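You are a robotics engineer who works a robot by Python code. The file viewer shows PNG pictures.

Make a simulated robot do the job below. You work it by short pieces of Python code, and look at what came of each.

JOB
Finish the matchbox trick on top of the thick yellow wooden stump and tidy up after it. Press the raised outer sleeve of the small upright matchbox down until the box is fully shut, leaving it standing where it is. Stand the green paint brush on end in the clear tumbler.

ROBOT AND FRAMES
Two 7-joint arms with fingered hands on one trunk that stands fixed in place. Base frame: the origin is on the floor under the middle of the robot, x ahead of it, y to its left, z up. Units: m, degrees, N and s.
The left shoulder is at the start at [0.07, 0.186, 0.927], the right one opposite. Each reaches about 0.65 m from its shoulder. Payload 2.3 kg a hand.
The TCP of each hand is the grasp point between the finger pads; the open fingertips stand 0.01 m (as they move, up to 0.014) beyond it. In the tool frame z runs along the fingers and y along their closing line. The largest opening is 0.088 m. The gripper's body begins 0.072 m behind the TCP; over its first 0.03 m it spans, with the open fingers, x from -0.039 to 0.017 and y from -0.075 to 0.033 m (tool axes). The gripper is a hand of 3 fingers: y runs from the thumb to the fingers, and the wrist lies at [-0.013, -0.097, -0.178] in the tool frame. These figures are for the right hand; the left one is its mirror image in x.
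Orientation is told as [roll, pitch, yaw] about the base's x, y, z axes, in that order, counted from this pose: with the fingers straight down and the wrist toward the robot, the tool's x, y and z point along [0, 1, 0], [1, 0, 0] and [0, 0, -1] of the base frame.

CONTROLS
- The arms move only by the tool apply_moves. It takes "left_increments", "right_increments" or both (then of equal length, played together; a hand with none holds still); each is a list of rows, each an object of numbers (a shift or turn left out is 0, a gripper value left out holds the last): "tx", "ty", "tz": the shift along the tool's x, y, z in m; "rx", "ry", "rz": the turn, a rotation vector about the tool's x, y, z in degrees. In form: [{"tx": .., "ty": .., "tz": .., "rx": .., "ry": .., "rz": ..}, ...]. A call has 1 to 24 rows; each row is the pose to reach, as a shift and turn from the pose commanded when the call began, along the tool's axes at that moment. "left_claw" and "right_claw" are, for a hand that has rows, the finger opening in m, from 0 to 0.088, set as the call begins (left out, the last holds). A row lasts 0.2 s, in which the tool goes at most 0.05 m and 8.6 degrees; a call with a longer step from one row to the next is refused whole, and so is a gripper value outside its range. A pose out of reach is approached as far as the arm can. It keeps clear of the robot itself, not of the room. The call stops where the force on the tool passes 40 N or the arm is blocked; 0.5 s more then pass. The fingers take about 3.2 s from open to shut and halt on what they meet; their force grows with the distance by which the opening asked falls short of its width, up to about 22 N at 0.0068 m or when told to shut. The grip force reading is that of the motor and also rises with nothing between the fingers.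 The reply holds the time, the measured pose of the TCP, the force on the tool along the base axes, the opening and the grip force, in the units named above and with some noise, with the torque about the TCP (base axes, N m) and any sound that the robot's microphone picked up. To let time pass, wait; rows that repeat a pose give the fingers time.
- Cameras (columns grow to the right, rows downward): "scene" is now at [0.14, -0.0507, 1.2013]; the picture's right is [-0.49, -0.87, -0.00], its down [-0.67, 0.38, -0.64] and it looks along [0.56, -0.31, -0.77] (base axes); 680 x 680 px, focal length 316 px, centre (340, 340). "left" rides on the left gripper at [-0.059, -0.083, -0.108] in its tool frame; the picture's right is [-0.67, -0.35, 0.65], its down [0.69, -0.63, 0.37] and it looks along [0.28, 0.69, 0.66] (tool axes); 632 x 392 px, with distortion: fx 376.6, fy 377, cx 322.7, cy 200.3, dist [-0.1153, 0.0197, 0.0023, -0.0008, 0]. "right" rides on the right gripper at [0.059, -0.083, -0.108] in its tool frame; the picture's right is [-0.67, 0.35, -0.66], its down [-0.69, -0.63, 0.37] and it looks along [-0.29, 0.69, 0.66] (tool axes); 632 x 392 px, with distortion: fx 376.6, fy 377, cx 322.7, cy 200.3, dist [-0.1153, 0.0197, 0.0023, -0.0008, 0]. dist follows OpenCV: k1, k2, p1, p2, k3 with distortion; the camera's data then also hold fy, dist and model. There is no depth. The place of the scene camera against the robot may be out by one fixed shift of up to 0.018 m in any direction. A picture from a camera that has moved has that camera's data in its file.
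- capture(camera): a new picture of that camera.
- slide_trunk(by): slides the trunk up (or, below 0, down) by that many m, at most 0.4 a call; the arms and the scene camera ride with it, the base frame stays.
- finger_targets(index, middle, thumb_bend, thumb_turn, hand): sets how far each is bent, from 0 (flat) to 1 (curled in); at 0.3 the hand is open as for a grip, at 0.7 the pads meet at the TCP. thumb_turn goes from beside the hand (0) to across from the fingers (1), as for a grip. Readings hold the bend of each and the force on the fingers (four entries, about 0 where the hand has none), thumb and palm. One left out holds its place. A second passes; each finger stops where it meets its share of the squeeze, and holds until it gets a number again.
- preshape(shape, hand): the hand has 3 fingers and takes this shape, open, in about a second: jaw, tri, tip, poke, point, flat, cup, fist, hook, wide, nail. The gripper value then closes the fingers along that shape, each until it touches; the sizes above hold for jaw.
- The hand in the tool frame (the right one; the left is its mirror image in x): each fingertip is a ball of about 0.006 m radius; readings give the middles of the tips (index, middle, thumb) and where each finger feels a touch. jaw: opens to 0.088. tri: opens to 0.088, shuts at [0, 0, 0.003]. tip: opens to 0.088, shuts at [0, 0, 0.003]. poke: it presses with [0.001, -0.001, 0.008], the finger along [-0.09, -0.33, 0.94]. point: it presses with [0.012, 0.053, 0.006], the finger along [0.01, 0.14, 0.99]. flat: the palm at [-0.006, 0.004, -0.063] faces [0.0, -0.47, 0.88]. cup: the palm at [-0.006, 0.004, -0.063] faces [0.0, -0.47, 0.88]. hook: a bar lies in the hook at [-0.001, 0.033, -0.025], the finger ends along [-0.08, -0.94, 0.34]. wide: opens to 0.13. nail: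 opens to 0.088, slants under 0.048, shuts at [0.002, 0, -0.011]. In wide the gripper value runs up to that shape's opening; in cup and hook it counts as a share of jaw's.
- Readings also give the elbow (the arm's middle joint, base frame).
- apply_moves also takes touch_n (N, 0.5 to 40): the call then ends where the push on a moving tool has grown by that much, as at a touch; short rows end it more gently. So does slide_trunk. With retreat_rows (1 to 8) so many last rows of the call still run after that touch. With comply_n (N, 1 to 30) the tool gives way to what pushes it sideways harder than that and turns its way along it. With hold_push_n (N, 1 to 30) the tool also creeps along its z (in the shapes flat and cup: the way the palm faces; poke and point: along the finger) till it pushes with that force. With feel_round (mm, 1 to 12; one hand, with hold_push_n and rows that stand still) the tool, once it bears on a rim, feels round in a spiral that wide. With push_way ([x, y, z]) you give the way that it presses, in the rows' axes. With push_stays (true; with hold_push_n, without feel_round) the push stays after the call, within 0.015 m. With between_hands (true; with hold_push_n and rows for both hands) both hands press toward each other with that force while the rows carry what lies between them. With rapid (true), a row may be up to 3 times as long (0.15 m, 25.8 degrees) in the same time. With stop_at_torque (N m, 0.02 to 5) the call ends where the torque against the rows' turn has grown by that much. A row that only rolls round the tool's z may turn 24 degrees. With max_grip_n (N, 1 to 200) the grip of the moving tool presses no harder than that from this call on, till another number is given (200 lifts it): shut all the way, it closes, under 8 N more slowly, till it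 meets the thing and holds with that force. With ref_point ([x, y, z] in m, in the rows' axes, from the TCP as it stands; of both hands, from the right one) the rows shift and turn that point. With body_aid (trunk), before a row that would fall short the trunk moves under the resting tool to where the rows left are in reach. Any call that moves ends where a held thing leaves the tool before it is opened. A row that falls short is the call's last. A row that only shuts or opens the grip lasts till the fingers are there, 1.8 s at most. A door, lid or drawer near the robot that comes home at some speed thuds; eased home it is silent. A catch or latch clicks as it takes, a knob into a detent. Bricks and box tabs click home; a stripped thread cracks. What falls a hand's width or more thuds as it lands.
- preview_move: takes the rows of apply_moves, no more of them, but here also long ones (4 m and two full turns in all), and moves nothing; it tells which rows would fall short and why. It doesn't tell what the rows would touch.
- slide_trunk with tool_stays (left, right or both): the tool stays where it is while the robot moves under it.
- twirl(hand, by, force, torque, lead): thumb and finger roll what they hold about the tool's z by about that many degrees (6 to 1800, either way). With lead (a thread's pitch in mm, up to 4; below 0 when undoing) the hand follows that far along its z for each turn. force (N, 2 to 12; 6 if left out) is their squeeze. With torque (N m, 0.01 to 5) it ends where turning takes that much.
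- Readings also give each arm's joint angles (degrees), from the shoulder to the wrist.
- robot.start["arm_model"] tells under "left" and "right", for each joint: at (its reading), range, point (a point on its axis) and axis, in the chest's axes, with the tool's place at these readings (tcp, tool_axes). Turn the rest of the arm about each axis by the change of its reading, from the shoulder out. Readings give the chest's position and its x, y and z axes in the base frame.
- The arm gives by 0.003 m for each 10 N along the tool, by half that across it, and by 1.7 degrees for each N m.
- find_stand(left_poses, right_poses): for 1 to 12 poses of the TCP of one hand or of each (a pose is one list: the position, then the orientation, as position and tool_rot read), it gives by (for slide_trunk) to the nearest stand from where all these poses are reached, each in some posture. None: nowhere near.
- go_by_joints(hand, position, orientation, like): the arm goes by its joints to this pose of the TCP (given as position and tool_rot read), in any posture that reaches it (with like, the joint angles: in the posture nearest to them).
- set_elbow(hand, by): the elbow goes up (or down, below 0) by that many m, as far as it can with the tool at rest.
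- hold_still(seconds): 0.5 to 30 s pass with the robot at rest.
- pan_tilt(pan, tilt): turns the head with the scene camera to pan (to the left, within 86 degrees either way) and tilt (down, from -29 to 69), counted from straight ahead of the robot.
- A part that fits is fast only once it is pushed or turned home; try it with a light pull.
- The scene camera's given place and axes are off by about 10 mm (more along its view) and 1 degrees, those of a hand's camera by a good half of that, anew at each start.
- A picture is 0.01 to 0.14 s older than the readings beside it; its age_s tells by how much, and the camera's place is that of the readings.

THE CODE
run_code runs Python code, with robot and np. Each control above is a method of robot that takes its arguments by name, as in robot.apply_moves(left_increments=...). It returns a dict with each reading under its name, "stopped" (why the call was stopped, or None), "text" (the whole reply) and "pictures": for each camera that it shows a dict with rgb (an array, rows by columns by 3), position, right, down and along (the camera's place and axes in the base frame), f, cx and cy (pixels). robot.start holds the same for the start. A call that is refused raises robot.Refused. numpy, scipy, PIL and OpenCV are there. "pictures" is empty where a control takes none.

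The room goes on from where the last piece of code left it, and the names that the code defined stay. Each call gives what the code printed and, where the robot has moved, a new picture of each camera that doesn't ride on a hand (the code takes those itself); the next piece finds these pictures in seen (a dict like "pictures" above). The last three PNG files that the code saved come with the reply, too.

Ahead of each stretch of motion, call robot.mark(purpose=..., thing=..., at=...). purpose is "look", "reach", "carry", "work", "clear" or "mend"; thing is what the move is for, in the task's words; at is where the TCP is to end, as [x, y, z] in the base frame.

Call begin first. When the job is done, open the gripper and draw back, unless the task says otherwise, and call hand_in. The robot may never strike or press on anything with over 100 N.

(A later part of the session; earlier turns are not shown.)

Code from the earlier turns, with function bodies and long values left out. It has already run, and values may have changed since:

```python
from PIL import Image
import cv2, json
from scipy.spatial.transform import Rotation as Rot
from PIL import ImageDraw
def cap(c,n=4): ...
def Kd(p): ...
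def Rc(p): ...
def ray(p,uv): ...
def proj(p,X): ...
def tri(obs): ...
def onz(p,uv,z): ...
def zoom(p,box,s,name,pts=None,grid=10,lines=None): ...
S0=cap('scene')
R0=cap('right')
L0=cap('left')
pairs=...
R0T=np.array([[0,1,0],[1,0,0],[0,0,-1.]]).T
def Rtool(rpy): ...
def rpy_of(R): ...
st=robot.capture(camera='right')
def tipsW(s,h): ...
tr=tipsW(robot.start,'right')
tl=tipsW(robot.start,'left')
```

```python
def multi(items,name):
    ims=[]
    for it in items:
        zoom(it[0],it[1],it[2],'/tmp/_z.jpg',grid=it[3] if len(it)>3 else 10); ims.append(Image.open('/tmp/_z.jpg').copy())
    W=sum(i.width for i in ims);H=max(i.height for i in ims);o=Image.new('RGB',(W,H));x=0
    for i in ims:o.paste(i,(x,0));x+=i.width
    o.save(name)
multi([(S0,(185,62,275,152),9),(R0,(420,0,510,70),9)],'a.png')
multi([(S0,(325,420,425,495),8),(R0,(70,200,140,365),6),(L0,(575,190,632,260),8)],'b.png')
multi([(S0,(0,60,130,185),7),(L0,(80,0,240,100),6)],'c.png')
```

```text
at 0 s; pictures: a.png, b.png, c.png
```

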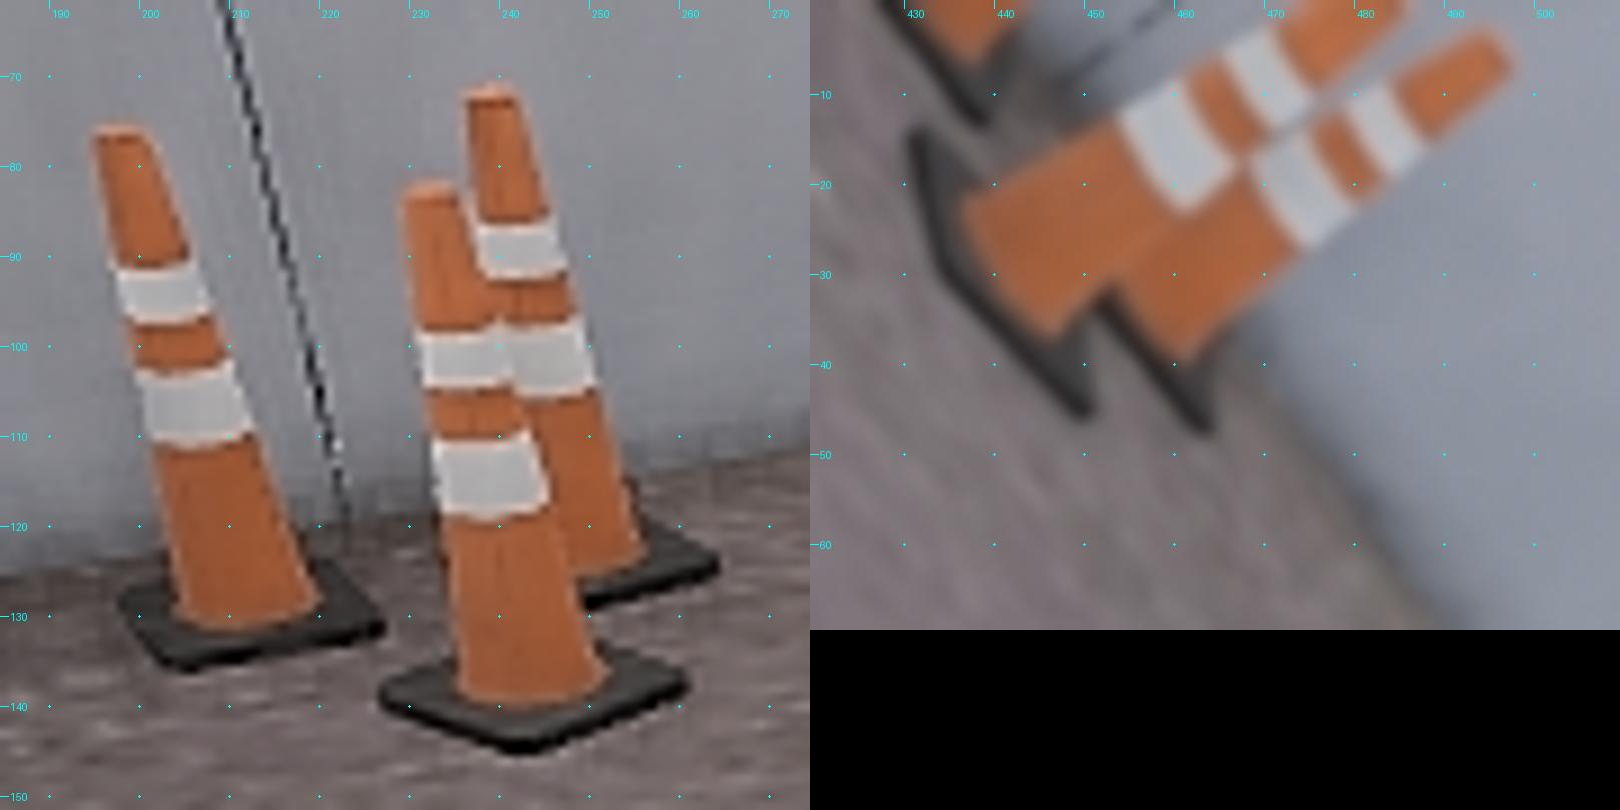

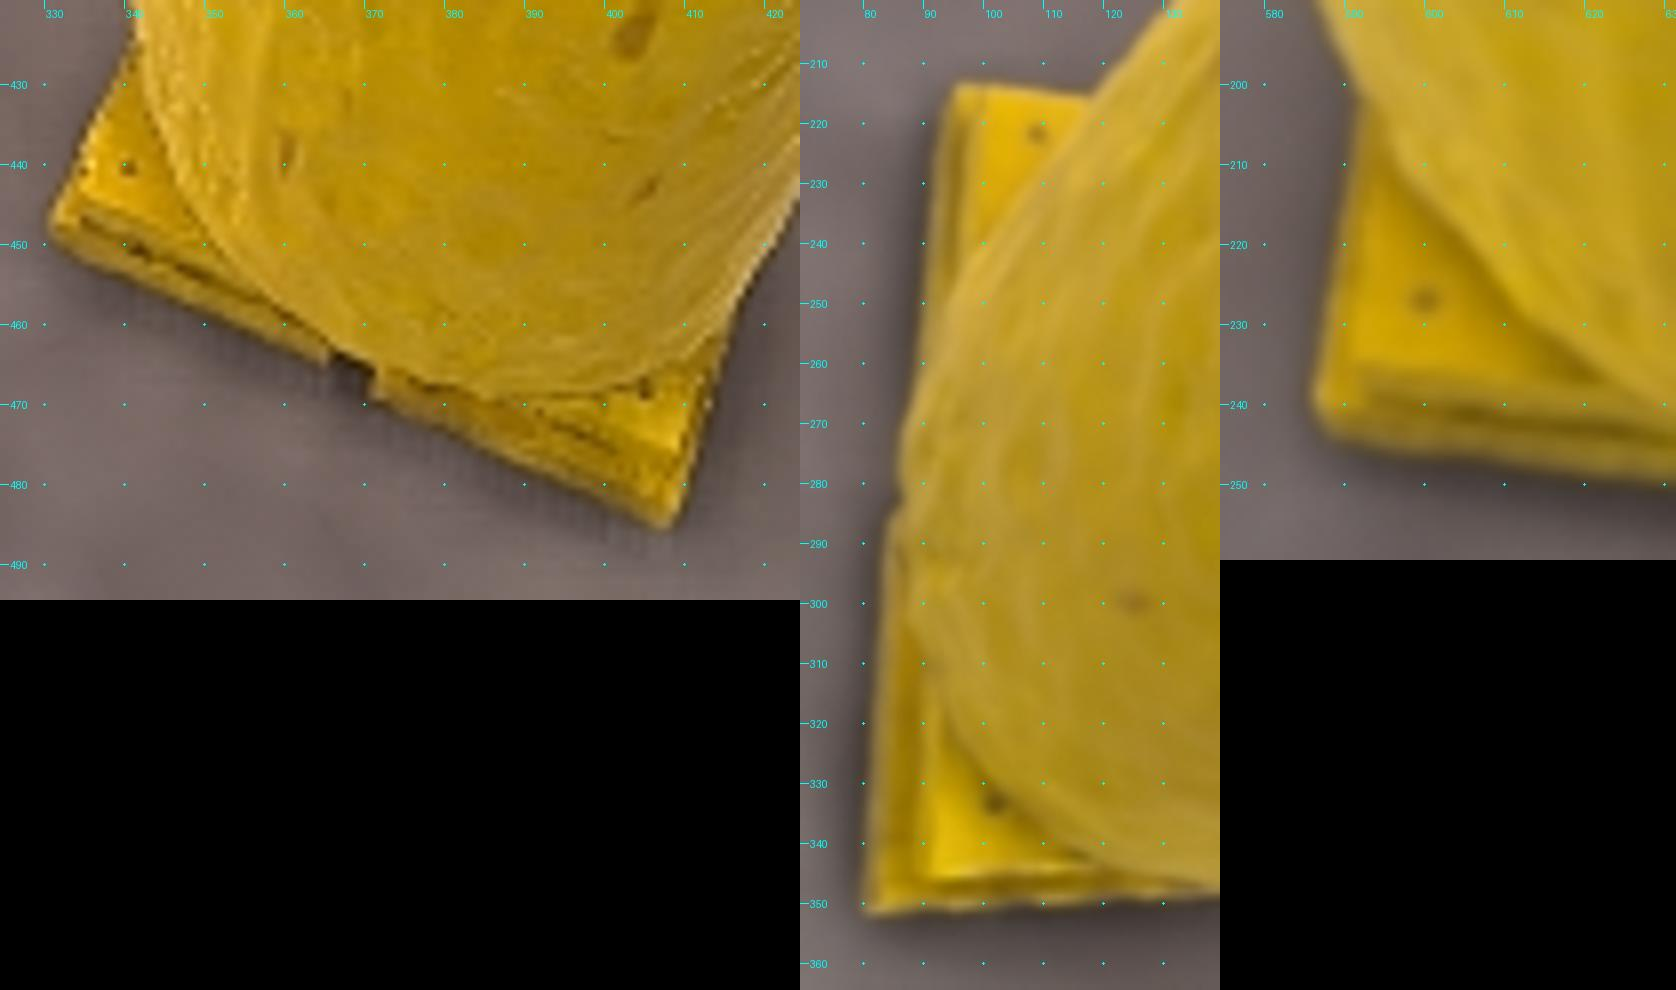

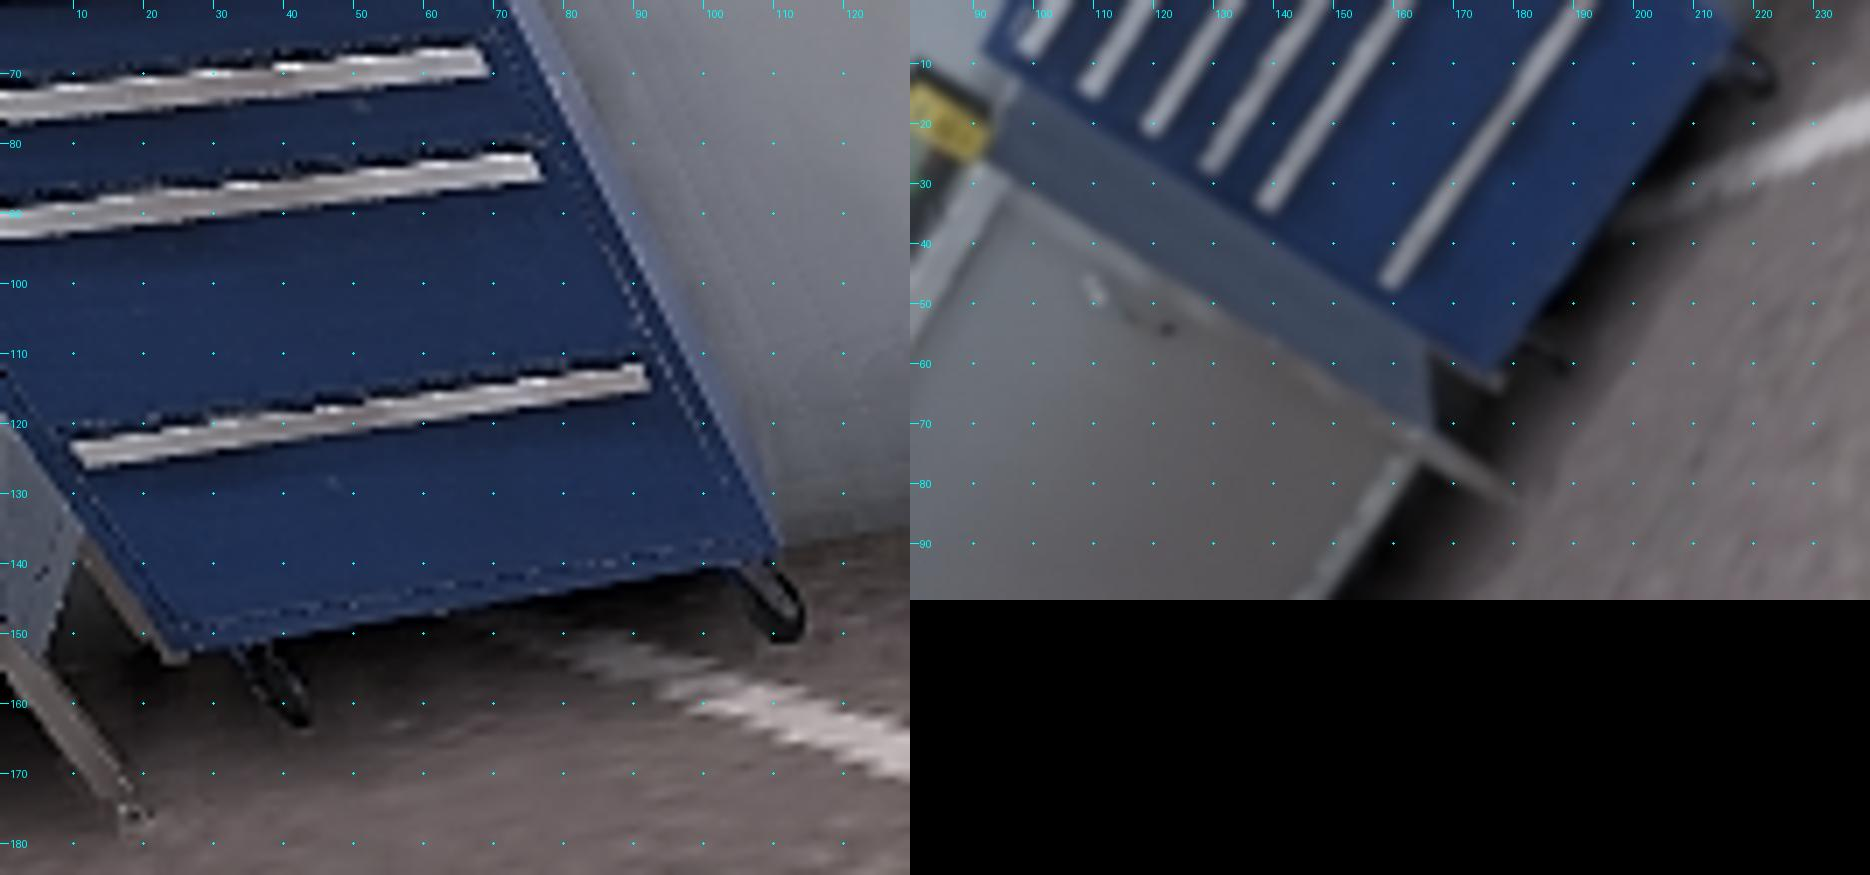

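```python
from scipy.optimize import least_squares
V={'S0':('scene',S0),'R0':('right',R0),'L0':('left',L0)}
OBS={k:{'S0':a,'R0':b} for k,(a,b) in pairs.items() if k not in('handle','bristle')}
OBS['bot L']['L0']=(592.5,16.5)
OBS['spot3']={'S0':(374.8,342.8),'R0':(260.5,150),'L0':(602.7,37.3)}
OBS['nail1']={'S0':(340.6,440.4),'R0':(109,221.7),'L0':(600.1,227)}
OBS['nail2']={'S0':(405,468),'R0':(102,333.4)}
OBS['cone1']={'S0':(238.8,71.8),'R0':(496,5.2)}
OBS['cone2']={'S0':(260.8,138),'R0':(450.3,45.6)}
OBS['cone3']={'S0':(264.3,124.6),'R0':(463.6,47.4)}
OBS['cone4']={'S0':(227,131.3),'R0':(438.8,13.3)}
OBS['cab1']={'S0':(10.3,124.7),'L0':(159,47.3)}
OBS['cab2']={'S0':(112.3,150.8),'L0':(223,14.5)}
OBS['base']={'S0':(407.8,485.7),'R0':(80.3,351.7)}
ZK={'cone2':(0.015,.015),'cone3':(0.015,.015),'cone4':(0.015,.015),'cab2':(0,.01),'base':(0,.01)}
tipR=np.array([[0.005,0.049,0.002],[-0.009,0.050,0.003]])
def W(s,h,t): return np.array(s[h+'_position'])+np.array(t)@Rtool(s[h+'_tool_rot']).T
tr=W(robot.start,'right',tipR);tl=W(robot.start,'left',tipR*[-1,1,1])
KN=[('R0',tr[0],(343.4,182.3),1.5),('R0',tr[1],(361.5,203),1.5),('L0',tl[0],(309,186.7),1.5),('L0',tl[1],(291.8,206.7),1.5),('S0',tr[0],(480.8,337.2),1.)]
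def corr(p,c):
    q=dict(p);R=Rc(p);R2=R@Rot.from_rotvec(c[3:6]).as_matrix()
    q['position']=p['position']+R@c[:3];q['right'],q['down'],q['along']=R2.T;return q
cams=['scene','right','left']
PLANE=['bot L','bot R','spot','spot2','spot3']
def ba(verbose=True):
    names=list(OBS);vs=list(V)
    X0=[tri([(V[v][1],uv) for v,uv in OBS[n].items()])[0] if n not in ZK else onz(S0,OBS[n]['S0'],ZK[n][0]) for n in names]
    nv=len(vs)
    def unpack(x):
        C={c:x[6*i:6*i+6] for i,c in enumerate(cams)}
        D={v:x[18+6*i:24+6*i] for i,v in enumerate(vs)}
        return C,D,{v:corr(V[v][1],C[V[v][0]]+D[v]) for v in V},dict(zip(names,x[18+6*nv:].reshape(-1,3)))
    def f(x):
        C,D,Q,X=unpack(x);r=[]
        for n in names:
            for v,uv in OBS[n].items(): r+=list((proj(Q[v],X[n])[0]-uv)/0.6)
        for v,Y,uv,s in KN: r+=list((proj(Q[v],Y)[0]-uv)/s)
        for n,(z,s) in ZK.items(): r.append((X[n][2]-z)/s)
        zm=np.mean([X[n][2] for n in PLANE]); r+=[(X[n][2]-zm)/.0007 for n in PLANE]
        for c in cams:
            s=1 if c=='scene' else .55
            r+=list(C[c][:3]/(s*np.array([.008,.008,.012])))+list(C[c][3:]/(s*np.radians(.9)))
        for v in vs: r+=list(D[v][:3]/.0005)+list(D[v][3:]/np.radians(.08))
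        return np.array(r)
    s=least_squares(f,np.r_[np.zeros(18+6*nv),np.ravel(X0)],loss='soft_l1',x_scale='jac')
    C,D,Q,X=unpack(s.x);cov=np.linalg.pinv(s.jac.T@s.jac);sd=np.sqrt(np.diag(cov))
    if verbose:
        print('cost',s.cost)
        for c in cams: print(c,(C[c][:3]*1000).round(1),np.degrees(C[c][3:]).round(2))
        for i,n in enumerate(names): print(n,X[n].round(4),(sd[18+6*nv+3*i:21+6*nv+3*i]*1000).round(1),{v:np.round(proj(Q[v],X[n])[0]-uv,1).tolist() for v,uv in OBS[n].items()})
    return C,Q,X
C,Q,X=ba()
```

```text
cost 4.158476566489105
scene [-2.2  5.8 -4.6] [-0.33 -0.55 -0.62]
right [1.3 0.5 1.4] [-0.44 -0.13 -0.32]
left [-3.6  2.2 -5. ] [ 0.24 -0.41 -0.05]
top near L [ 0.5645 -0.3804  0.6785] [5.4 2.4 3.6] {'S0': [0.0, -0.1], 'R0': [-0.0, 0.0]}
top near R [ 0.5627 -0.3932  0.6802] [5.4 2.5 3.6] {'S0': [0.1, -0.1], 'R0': [-0.1, 0.0]}
top far L [ 0.6017 -0.3789  0.6789] [5.9 2.6 3.6] {'S0': [-0.1, 0.1], 'R0': [0.1, -0.0]}
top far R [ 0.5994 -0.3923  0.6808] [5.9 2.6 3.6] {'S0': [0.0, -0.1], 'R0': [-0.0, 0.0]}
sl bot L [ 0.5639 -0.3795  0.6261] [5.6 2.6 4.3] {'S0': [-0.0, 0.2], 'R0': [0.1, -0.0]}
sl bot R [ 0.5621 -0.3927  0.6277] [5.6 2.7 4.3] {'S0': [0.0, -0.0], 'R0': [-0.0, 0.0]}
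bot L [ 0.5644 -0.3796  0.5867] [4.8 2.7 3.6] {'S0': [-0.3, 0.4], 'R0': [0.0, -0.1], 'L0': [0.1, -0.3]}
bot R [ 0.5645 -0.3932  0.5868] [5.  2.7 3.7] {'S0': [-0.1, -0.1], 'R0': [-0.0, 0.1]}
spot [ 0.5088 -0.4852  0.5868] [4.5 3.2 3.7] {'S0': [-0.1, -0.2], 'R0': [-0.1, 0.1]}
spot2 [ 0.4869 -0.5028  0.5868] [4.3 3.3 3.7] {'S0': [-0.0, 0.0], 'R0': [0.0, 0.0]}
spot3 [ 0.5309 -0.3587  0.5868] [4.4 2.4 3.6] {'S0': [0.2, 0.1], 'R0': [0.1, -0.0], 'L0': [-0.1, 0.1]}
nail1 [ 0.5292 -0.2614  0.081 ] [ 7.8  4.7 14.5] {'S0': [0.3, 0.1], 'R0': [0.0, -0.0], 'L0': [-0.1, 0.1]}
nail2 [ 0.3385 -0.4099  0.0786] [ 6.4  5.6 16.8] {'S0': [0.0, 0.1], 'R0': [0.0, -0.0]}
cone1 [ 4.3335 -1.1277  0.4517] [155.   40.5  21.4] {'S0': [-0.1, 0.1], 'R0': [0.1, 0.0]}
cone2 [ 3.7676 -1.079   0.0159] [96.5 29.7 13.6] {'S0': [0.0, -0.1], 'R0': [-0.1, 0.0]}
cone3 [ 4.1438 -1.2515  0.0143] [114.6  35.8  13.8] {'S0': [0.0, 0.0], 'R0': [0.1, -0.0]}
cone4 [ 4.1343 -0.8279  0.0148] [111.2  27.7  13.6] {'S0': [0.1, -0.1], 'R0': [-0.1, -0.0]}
cab1 [4.1609 0.9244 0.3106] [210.7  60.5  42. ] {'S0': [-0.0, 0.1], 'L0': [0.0, -0.1]}
cab2 [4.1815e+00 2.9990e-01 1.0000e-04] [105.4  28.9  10. ] {'S0': [0.0, -0.1], 'L0': [0.0, 0.1]}
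base [ 0.2983 -0.4071  0.0015] [6.1 5.3 9.7] {'S0': [-0.2, -0.1], 'R0': [-0.0, 0.1]}
at 0 s; pictures: none, as the robot has not moved
```

```python
zt=np.mean([X[n][2] for n in PLANE])
def z2p(box,s,pts): return [(box[0]+x/s-.5,box[1]+y/s-.5) for x,y in pts]
rimS=z2p((360,265),12,[(535,240),(548,203),(575,165),(625,133),(700,125),(775,138),(840,168),(885,208),(910,255),(905,310),(865,358),(790,375),(720,372),(650,354),(590,325),(550,290)])
rimR=z2p((320,140),10,[(680,650),(720,685),(765,700),(815,685),(850,645),(870,595),(868,555)])
botS=z2p((360,265),12,[(517,555),(560,600),(620,624),(690,630),(750,615),(790,560),(765,478),(715,440),(640,420),(570,440),(525,490)])
botR=z2p((320,140),10,[(145,570),(155,650),(190,730),(250,800),(330,830),(390,815)])
def fitc(sets,x0):
    def f(x):
        return np.array([np.linalg.norm(onz(p,uv,x[2])[:2]-x[:2])-x[3] for p,L in sets for uv in L])
    s=least_squares(f,x0);return s.x.round(4),np.std(s.fun).round(4)
print('rim',fitc([(Q['S0'],rimS),(Q['R0'],rimR)],[.56,-.5,.67,.035]))
print('bot',fitc([(Q['S0'],botS),(Q['R0'],botR)],[.56,-.5,.59,.03]))
# brush silhouette in right cam
up=z2p((205,175),6,[(135,123),(270,198),(400,272),(520,345),(580,390),(670,450),(755,495)])
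lo=z2p((205,175),6,[(98,180),(228,268),(350,355),(468,440),(533,480),(625,542),(705,590)])
for a,b,z in zip(up,lo,np.linspace(.007,.011,7)):
    m=(np.array(a)+b)/2;c=onz(Q['R0'],m,zt+z);d=np.linalg.norm(c-Q['R0']['position'])*np.arccos(ray(Q['R0'],a)[1]@ray(Q['R0'],b)[1]);print(c.round(4),round(d,4))
print(tri([(Q['S0'],(401,372)),(Q['R0'],(223.5,199.5))]),tri([(Q['S0'],(438,343.6)),(Q['R0'],(304.5,252))]),tri([(Q['S0'],(447.3,335.8)),(Q['R0'],(327,265.5))]))
print(onz(Q['R0'],(218.5,197),zt+.007),onz(Q['R0'],(328,266.5),zt+.011))
print(onz(Q['S0'],(398.6,373.5),zt+.007),onz(Q['S0'],(447.6,335.6),zt+.011))
```

```text
rim (array([ 0.5771, -0.5121,  0.6767,  0.0392]), np.float64(0.0009))
bot (array([ 0.5759, -0.5109,  0.5972,  0.0323]), np.float64(0.0012))
[ 0.4248 -0.3632  0.5938] 0.013
[ 0.4318 -0.3935  0.5945] 0.0161
[ 0.4382 -0.4243  0.5951] 0.0196
[ 0.4439 -0.4551  0.5958] 0.0225
[ 0.4465 -0.472   0.5965] 0.0213
[ 0.4509 -0.4974  0.5971] 0.022
[ 0.4568 -0.5204  0.5978] 0.0235
(array([ 0.42635508, -0.36289866,  0.59110474]), [np.float64(0.00020653361371614695), np.float64(0.0002065336137161742)]) (array([ 0.44333488, -0.4812833 ,  0.60500638]), [np.float64(0.001262048966918898), np.float64(0.0012620489669189021)]) (array([ 0.45322437, -0.51938151,  0.60344151]), [np.float64(0.000696208671956054), np.float64(0.0006962086719561493)])
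[ 0.42244849 -0.35641183  0.5937846 ] [ 0.45704071 -0.52398851  0.5977846 ]
[ 0.42411357 -0.35411099  0.5937846 ] [ 0.45696932 -0.52575077  0.5977846 ]
at 0 s; pictures: none, as the robot has not moved
```

```python
def e(a): a=np.radians(a); return np.array([np.cos(a),np.sin(a),0])
Z=np.array([0,0,1.])
def Ryz(y,z):
    z=z/np.linalg.norm(z);y=y-z*(y@z);y/=np.linalg.norm(y);return np.stack([np.cross(y,z),y,z],1)
def rv(ax,d): return Rot.from_rotvec(np.array(ax,float)*np.radians(d)).as_matrix()
WR=np.array([-.013,-.097,-.178]);CAM=np.array([.059,-.083,-.108])
def info(n,p,R,dz=-.11):
    w=p+R@WR;print(n,p.round(3),rpy_of(R).round(1),'wrist',w.round(3),'d',np.linalg.norm(w-[.07,-.186,.927+dz]).round(3),'cam',(p+R@CAM).round(3))
def Rbox(az,t): return Ryz(e(az-90),np.sin(np.radians(t))*e(az)-np.cos(np.radians(t))*Z)
Rb=Rbox(2,45);pb=np.array([.583,-.386,.665])
poses=[]
def add(n,p,R): info(n,p,R);poses.append(list(p)+list(rpy_of(R)))
add('pre',pb-.06*Rb[:,2],Rb);add('box',pb,Rb);add('shut',pb-.04*Z,Rb)
Rg=Ryz(e(11.5),-Z)@rv([1,0,0],-10);pg=np.array([.449,-.484,.600]);print(Rg.round(2))
add('brush',pg,Rg);add('brush up',pg+.08*Z,Rg)
tc=np.array([.577,-.512,.597])
def Rplace(phi,lean,psi):
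    u=np.sin(np.radians(lean))*e(phi)+np.cos(np.radians(lean))*Z
    x=-u;y=e(phi+90);return np.stack([x,y,np.cross(x,y)],1)@rv([1,0,0],-psi),u
for phi in(-90,-105,-120,-135):
  for psi in (20,35,50):
    R,u=Rplace(phi,33,psi);p=tc-.025*e(phi)+.0065*Z+u*.1235
    info(f'{phi} {psi} rot {np.degrees(Rot.from_matrix(R@Rg.T).magnitude()):.0f}',p,R)
R,u=Rplace(-115,33,45);add('place',tc-.025*e(-115)+.0065*Z+u*.1235,R)
print(robot.find_stand(right_poses=[[float(a) for a in q] for q in poses]))
```

```text
pre [ 0.541 -0.387  0.707] [ 45.   0. -88.] wrist [ 0.402 -0.295  0.824] d 0.35 cam [ 0.503 -0.306  0.826]
box [ 0.583 -0.386  0.665] [ 45.   0. -88.] wrist [ 0.445 -0.294  0.782] d 0.391 cam [ 0.545 -0.304  0.783]
shut [ 0.583 -0.386  0.625] [ 45.   0. -88.] wrist [ 0.445 -0.294  0.742] d 0.397 cam [ 0.545 -0.304  0.743]
[[-0.2   0.97  0.17]
 [ 0.98  0.2   0.03]
 [ 0.    0.17 -0.98]]
brush [ 0.449 -0.484  0.6  ] [ -0.  -10.   11.5] wrist [ 0.328 -0.522  0.758] d 0.427 cam [ 0.339 -0.446  0.692]
brush up [ 0.449 -0.484  0.68 ] [ -0.  -10.   11.5] wrist [ 0.328 -0.522  0.838] d 0.424 cam [ 0.339 -0.446  0.772]
-90 20 rot 58 [ 0.577 -0.554  0.707] [-58.6 -10.7  17. ] wrist [ 0.425 -0.449  0.791] d 0.442 cam [ 0.462 -0.461  0.697]
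-90 35 rot 60 [ 0.577 -0.554  0.707] [-62.  -18.2  30.4] wrist [ 0.395 -0.486  0.767] d 0.445 cam [ 0.447 -0.488  0.68 ]
-90 50 rot 66 [ 0.577 -0.554  0.707] [-67.3 -24.7  45. ] wrist [ 0.378 -0.528  0.74 ] d 0.467 cam [ 0.441 -0.517  0.661]
-105 20 rot 61 [ 0.566 -0.553  0.707] [-58.6 -10.7   2. ] wrist [ 0.446 -0.412  0.791] d 0.44 cam [ 0.479 -0.433  0.697]
-105 35 rot 62 [ 0.566 -0.553  0.707] [-62.  -18.2  15.4] wrist [ 0.408 -0.44   0.767] d 0.426 cam [ 0.458 -0.455  0.68 ]
-105 50 rot 65 [ 0.566 -0.553  0.707] [-67.3 -24.7  30. ] wrist [ 0.381 -0.476  0.74 ] d 0.432 cam [ 0.444 -0.482  0.661]
-120 20 rot 67 [ 0.556 -0.549  0.707] [-58.6 -10.7 -13. ] wrist [ 0.477 -0.381  0.791] d 0.452 cam [ 0.503 -0.41   0.697]
-120 35 rot 66 [ 0.556 -0.549  0.707] [-62.  -18.2   0.4] wrist [ 0.433 -0.398  0.767] d 0.423 cam [ 0.477 -0.426  0.68 ]
-120 50 rot 68 [ 0.556 -0.549  0.707] [-67.3 -24.7  15. ] wrist [ 0.397 -0.426  0.74 ] d 0.413 cam [ 0.457 -0.448  0.661]
-135 20 rot 75 [ 0.547 -0.542  0.707] [-58.6 -10.7 -28. ] wrist [ 0.514 -0.36   0.791] d 0.478 cam [ 0.532 -0.395  0.697]
-135 35 rot 73 [ 0.547 -0.542  0.707] [-62.  -18.2 -14.6] wrist [ 0.467 -0.365  0.767] d 0.439 cam [ 0.502 -0.403  0.68 ]
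-135 50 rot 73 [ 0.547 -0.542  0.707] [-67.3 -24.7  -0. ] wrist [ 0.425 -0.383  0.74 ] d 0.413 cam [ 0.477 -0.419  0.661]
place [ 0.559 -0.55   0.707] [-65.3 -22.7  15. ] wrist [ 0.4   -0.431  0.749] d 0.417 cam [ 0.457 -0.451  0.667]
{'stopped': None, 'text': 'by: None', 'by': None, 'pictures': {}}
at 0 s; pictures: scene
```

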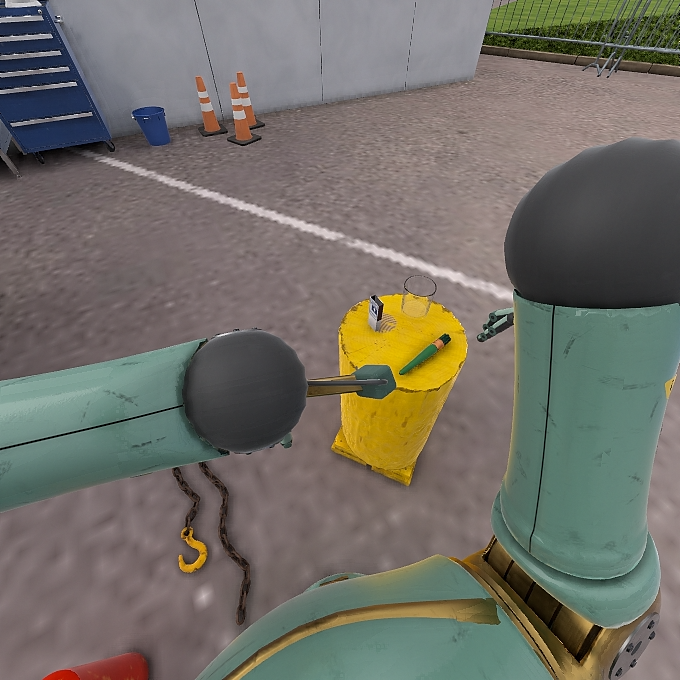

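```python
def fs(L): return robot.find_stand(right_poses=[[float(a) for a in list(p)+list(rpy_of(R))] for p,R in L])['by']
for q in poses: print(np.round(q,3),robot.find_stand(right_poses=[[float(a) for a in q]])['text'])
for tx in (0,10,15,20):
    for ty in (0,5,10,15,20):
        R=Ryz(e(11.5),-Z)@rv([1,0,0],-tx)@rv([0,1,0],-ty)
        w=pg+R@WR
        print(tx,ty,np.linalg.norm((w-[.07,-.186,0])[:2]).round(3),fs([(pg,R)]),fs([(pg,R),(pg+.04*Z,R)]))
```

```text
[  0.541  -0.387   0.707  45.      0.    -88.   ] by: -0.1
[  0.583  -0.386   0.665  45.      0.    -88.   ] by: -0.1
[  0.583  -0.386   0.625  45.      0.    -88.   ] by: -0.2
[  0.449  -0.484   0.6    -0.    -10.     11.5  ] by: None
[  0.449  -0.484   0.68   -0.    -10.     11.5  ] by: None
[  0.559  -0.55    0.707 -65.335 -22.651  14.986] by: -0.2
0 0 0.437 None None
0 5 0.424 None None
0 10 0.41 -0.1 -0.1
0 15 0.397 -0.1 -0.1
0 20 0.385 -0.1 -0.1
10 0 0.423 None None
10 5 0.409 -0.2 -0.1
10 10 0.396 -0.2 -0.1
10 15 0.382 -0.2 -0.1
10 20 0.37 -0.2 -0.1
15 0 0.418 -0.2 None
15 5 0.404 -0.2 -0.1
15 10 0.39 -0.2 -0.2
15 15 0.376 -0.2 -0.2
15 20 0.363 -0.2 -0.2
20 0 0.413 -0.2 -0.2
20 5 0.398 -0.2 -0.2
20 10 0.384 -0.2 -0.2
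20 15 0.371 -0.2 -0.2
20 20 0.358 -0.2 -0.2
at 0 s; pictures: scene
```

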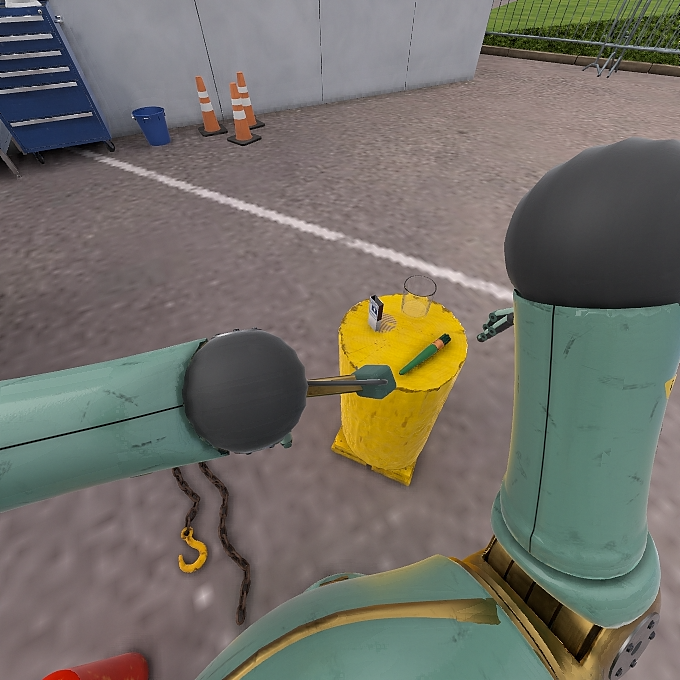

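```python
from scipy.spatial.transform import Slerp
cur_p=np.array(robot.start['right_position']);cur_R=Rtool(robot.start['right_tool_rot'])
def row(p,R,p0=None,R0_=None):
    p0=cur_p if p0 is None else p0;Ra=cur_R if R0_ is None else R0_
    t=Ra.T@(p-p0);r=np.degrees(Rot.from_matrix(Ra.T@R).as_rotvec())
    return dict(zip(['tx','ty','tz','rx','ry','rz'],[float(a) for a in np.r_[t,r]]))
def prev(L,dz=0): return robot.preview_move(right_increments=[row(p+dz*Z,R) for p,R in L])['text']
Rpl,u=Rplace(-115,33,45);ppl=tc-.025*e(-115)+.0065*Z+u*.1235
for dz in (.12,.15):
  for tx,ty in((0,0),(10,0),(8,5),(8,10)):
    Rg=Ryz(e(11.5),-Z)@rv([1,0,0],-tx)@rv([0,1,0],-ty);Rp=Rpl@rv([0,1,0],-ty)
    L=[(pb-.06*Rb[:,2],Rb),(pb,Rb),(pb-.04*Z,Rb),(pb-.06*Rb[:,2],Rb),(pg+.07*Z,Rg),(pg,Rg),(pg+.08*Z,Rg),(ppl+.1*Z,Rp),(ppl,Rp)]
    print(dz,tx,ty,prev(L,dz))
```

```text
0.12 0 0 every row is in reach
right fingertips at the last pose, as now bent (base frame): [[0.604, -0.538, 0.841], [0.602, -0.545, 0.852], [0.514, -0.563, 0.807]]
0.12 10 0 every row is in reach
right fingertips at the last pose, as now bent (base frame): [[0.604, -0.538, 0.841], [0.602, -0.545, 0.852], [0.514, -0.563, 0.807]]
0.12 8 5 every row is in reach
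right fingertips at the last pose, as now bent (base frame): [[0.604, -0.538, 0.841], [0.601, -0.545, 0.853], [0.514, -0.563, 0.807]]
0.12 8 10 every row is in reach
right fingertips at the last pose, as now bent (base frame): [[0.604, -0.539, 0.841], [0.601, -0.544, 0.853], [0.514, -0.563, 0.807]]
0.15 0 0 right hand would fall short: row 7 (row 7: the arm is stretched; short by 0.008 m and 0.0 degrees; another posture of the arm reaches the last pose; with body_aid the robot looks for a place from which the rows are in reach)
right fingertips at the last pose, as now bent (base frame): [[0.604, -0.538, 0.871], [0.602, -0.545, 0.882], [0.514, -0.563, 0.837]]
0.15 10 0 every row is in reach
right fingertips at the last pose, as now bent (base frame): [[0.604, -0.538, 0.871], [0.602, -0.545, 0.882], [0.514, -0.563, 0.837]]
0.15 8 5 every row is in reach
right fingertips at the last pose, as now bent (base frame): [[0.604, -0.538, 0.871], [0.601, -0.545, 0.883], [0.514, -0.563, 0.837]]
0.15 8 10 every row is in reach
right fingertips at the last pose, as now bent (base frame): [[0.604, -0.539, 0.871], [0.601, -0.544, 0.883], [0.514, -0.563, 0.837]]
at 0 s; pictures: scene
```

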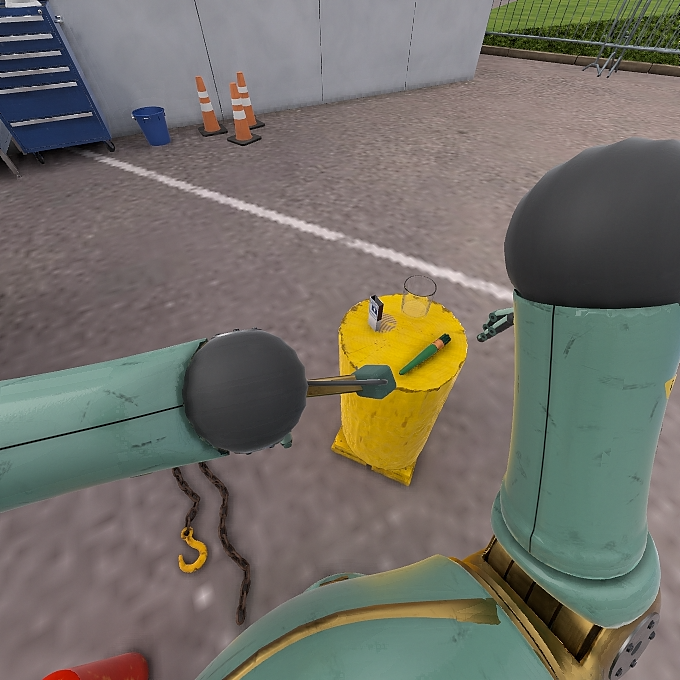

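```python
def show(r):
    print({k:v for k,v in r.items() if (k.startswith('right') or not k.startswith('left')) and k not in('pictures','text')})
robot.mark(purpose='reach',thing='matchbox sleeve',at=[0.249,-0.373,0.73])
r=robot.slide_trunk(by=-0.12);print(r['text'])
cur_p=np.array(r['right_position']);cur_R=Rtool(r['right_tool_rot']);r1=r
S1=cap('scene');R1=cap('right')
cS=lambda p:corr(p,C['scene']);cR=lambda p:corr(p,C['right'])
bx=['top near L','top near R','top far L','top far R','sl bot L','sl bot R','bot L','bot R']
def around(p,Y,w,h):
    u,v=proj(p,Y)[0];return (int(u-w/2),int(v-h/2),int(u-w/2)+w,int(v-h/2)+h)
zoom(cR(R1),around(cR(R1),[.57,-.386,.63],110,100),11,'r.png',pts=[X[n] for n in bx+['spot3']])
zoom(cR(R1),(0,0,632,392),2,'r2.png',pts=[X[n] for n in X],grid=50)
```

```text
t: 2.0
left_position: [0.3229, -0.0593, 0.7736]
left_tool_rot: [0.1, 0.1, -0.1]
left_contact_force: [0.9, -0.2, 0.3]
left_ft_torque: [-0.02, -0.01, 0.0]
left_finger_gap: 0.0876
left_finger_force: 0.1
left_shape: jaw
left_bend: [0.3, 0.3, 0.3, 0.97]
left_finger forces: [0.0, 0.0, 0.0, 0.0, 0.0, 0.1]
left_fingertips: [[-0.0053, 0.0492, 0.0026], [0.0099, 0.0499, 0.0026], [0.0001, -0.0492, 0.001]]
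left_joint angles: [133.8, 1.1, 89.8, 102.2, 96.5, 88.5, -79.0]
left_elbow: [0.2348, 0.1667, 0.9653]
right_position: [0.2499, -0.3735, 0.7311]
right_tool_rot: [0.0, 0.0, 0.0]
right_contact_force: [-0.4, -0.2, 0.2]
right_ft_torque: [-0.01, 0.0, 0.0]
right_finger_gap: 0.0879
right_finger_force: 0.2
right_shape: jaw
right_bend: [0.3, 0.3, 0.3, 0.97]
right_finger forces: [0.1, 0.0, 0.0, 0.1, 0.0, 0.0]
right_fingertips: [[0.0048, 0.0487, 0.0015], [-0.0087, 0.0506, 0.0034], [0.0001, -0.05, 0.0006]]
right_joint angles: [150.3, -2.6, -84.7, 127.4, -106.6, 73.0, 58.8]
right_elbow: [0.1828, -0.196, 1.0071]
trunk travel left (down, up): [-0.365, 0.475]
chest position: [0.0028, -0.0033, 0.8086]
chest axes: [[1.0, 0.0, -0.0032], [0.0, 1.0, 0.0021], [0.0032, -0.0021, 1.0]]
head pan, tilt: [-29.2, 49.9]
at 2 s; pictures: scene, r.png, r2.png
```

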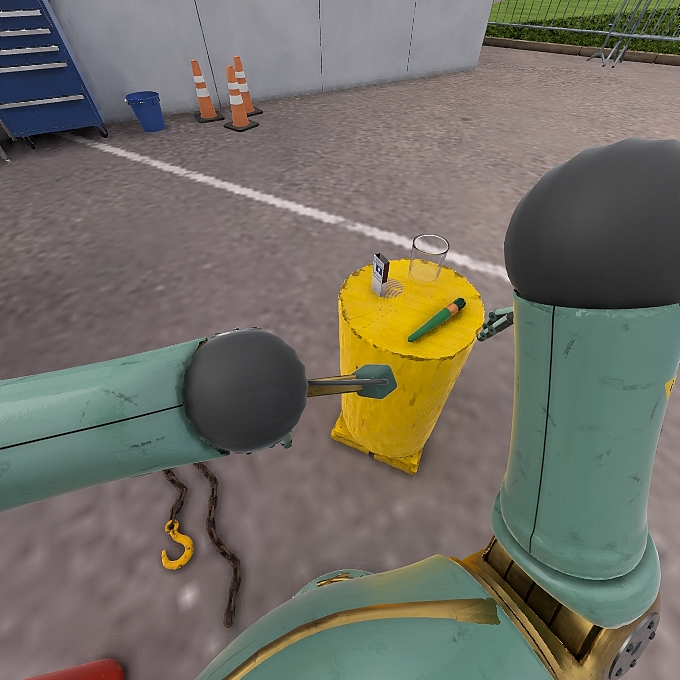

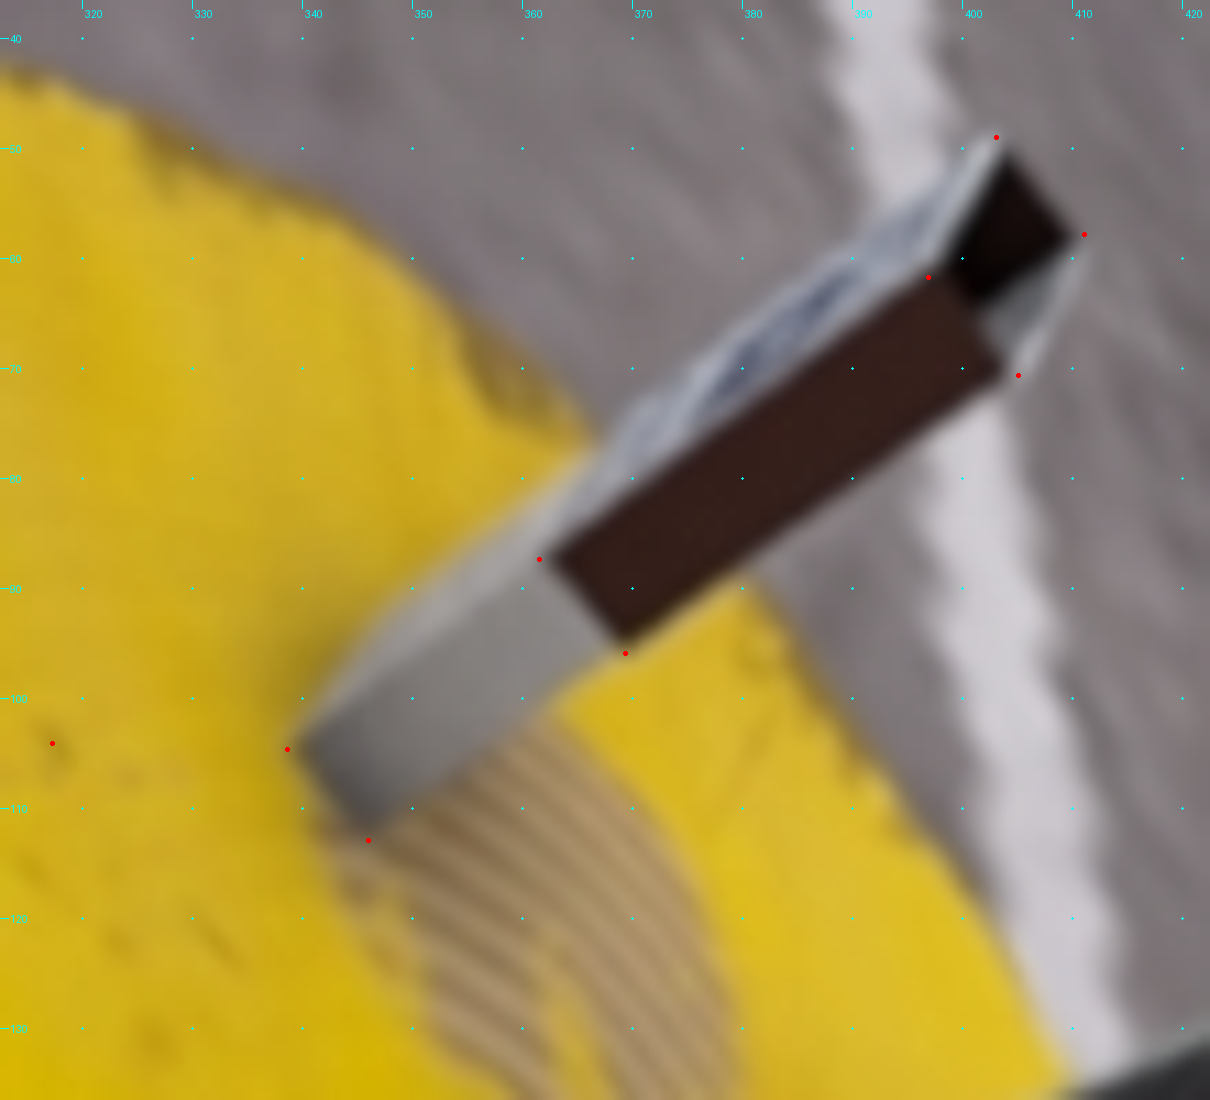

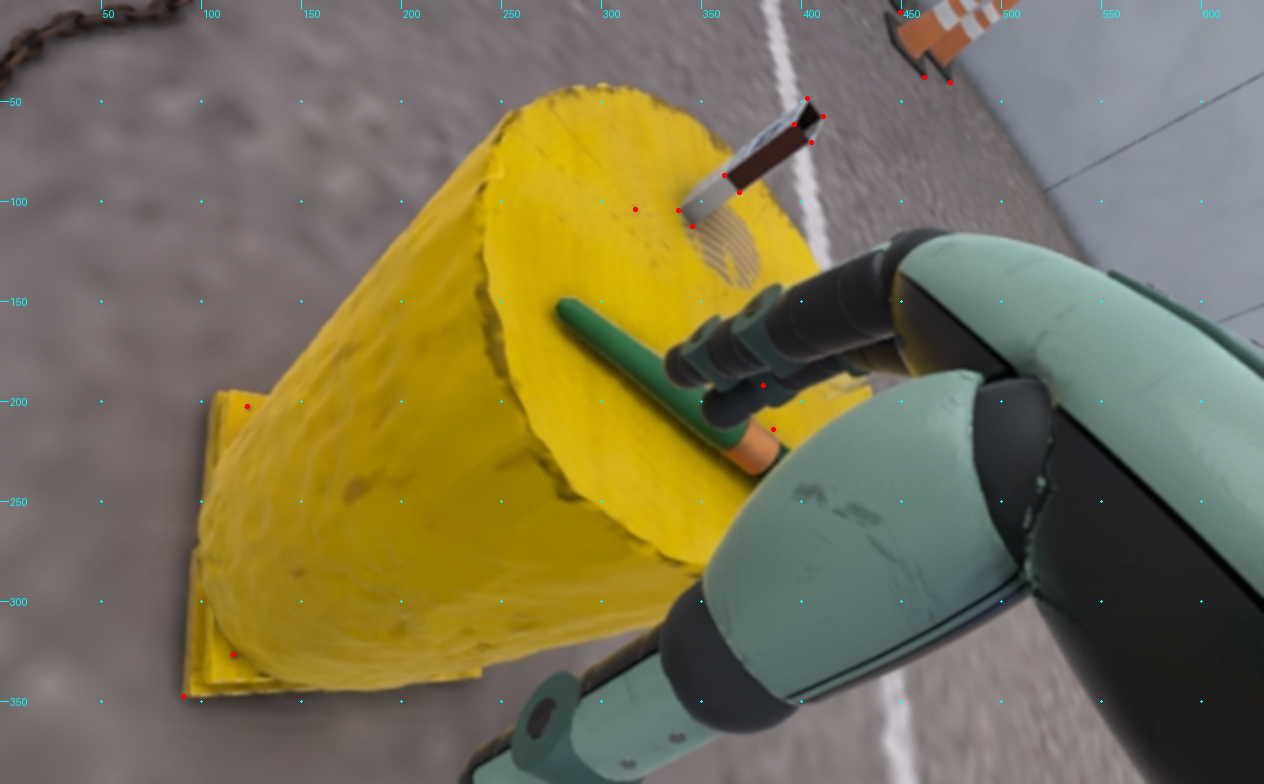

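```python
def ease(n,k=.6):
    t=np.arange(1,n+1)/n;return (1-k)*t+k*(3*t**2-2*t**3)
def path(p,R,n,ctrl=None,k=.6,p0=None,Ra=None):
    p0=cur_p if p0 is None else p0;Ra=cur_R if Ra is None else Ra
    sl=Slerp([0,1],Rot.from_matrix([Ra,R]));out=[]
    for s in ease(n,k):
        s=min(s,1.);pts=[p0]+list(ctrl or [])+[p]
        while len(pts)>1: pts=[(1-s)*a+s*b for a,b in zip(pts,pts[1:])]
        out.append((pts[0],sl(s).as_matrix()))
    return out
def steps(L):
    L=[(cur_p,cur_R)]+L
    return max(np.linalg.norm(a[0]-b[0]) for a,b in zip(L,L[1:])),max(np.degrees(Rot.from_matrix(a[1].T@b[1]).magnitude()) for a,b in zip(L,L[1:]))
def go(L,**kw):
    global cur_p,cur_R,last
    r=robot.apply_moves(right_increments=[row(p,R) for p,R in L],**kw);last=r
    mp=np.array(r['right_position']);mR=Rtool(r['right_tool_rot'])
    print('err mm',((mp-L[-1][0])*1000).round(1),'deg',np.degrees(Rot.from_matrix(mR@L[-1][1].T).as_rotvec()).round(2))
    if r['stopped']: cur_p,cur_R=mp,mR
    else: cur_p,cur_R=L[-1]
    show(r);return r
L=path(pb-.05*Rb[:,2],Rb,16,ctrl=[pb-.13*Rb[:,2]])
print(steps(L),prev(L))
assert 'every row' in prev(L)
robot.mark(purpose='reach',thing='matchbox sleeve',at=[float(a) for a in L[-1][0]])
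r=go(L,right_claw=0.04);r2=r
R2=cap('right');S2=cap('scene')
zoom(cR(R2),(0,0,632,392),2,'r2.png',pts=[X[n] for n in X if X[n][0]<1]+list(tipsW(r,'right')),grid=50)
zoom(cR(R2),around(cR(R2),[.575,-.386,.65],180,160),7,'r.png',pts=[X[n] for n in bx+['spot3']]+list(tipsW(r,'right')))
```

```text
(np.float64(0.028115687123490374), np.float64(7.828485554545079)) every row is in reach
right fingertips at the last pose, as now bent (base frame): [[0.552, -0.435, 0.701], [0.543, -0.437, 0.691], [0.545, -0.336, 0.698]]
err mm [-0.8  0.4 -1.4] deg [0.1 0.1 0.1]
{'stopped': None, 't': 6.4, 'right_position': [0.5469, -0.3868, 0.699], 'right_tool_rot': [44.9, 0.1, -87.9], 'right_contact_force': [0.2, 0.1, -0.2], 'right_ft_torque': [0.02, 0.01, -0.02], 'right_finger_gap': 0.0386, 'right_finger_force': 0.0, 'right_shape': 'jaw', 'right_bend': [0.51, 0.52, 0.53, 1.0], 'right_finger forces': [0.0, 0.0, 0.0, 0.0, 0.1, 0.0], 'right_fingertips': [[0.005, 0.026, 0.0036], [-0.0085, 0.0265, 0.0026], [-0.0001, -0.0275, 0.0028]], 'right_joint angles': [125.1, -7.7, -38.2, 86.9, -50.1, 2.0, 151.1], 'right_elbow': [0.2684, -0.1692, 0.9242], "right joints allow a turn about the tool's z of": [60.0, 0.0], 'trunk travel left (down, up)': [-0.365, 0.475], 'chest position': [0.0052, -0.0014, 0.8067], 'chest axes': [[1.0, 0.0, -0.0049], [0.0, 1.0, 0.0018], [0.0049, -0.0018, 1.0]], 'head pan, tilt': [-29.2, 49.9]}
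at 6 s; pictures: scene, r2.png, r.png
```

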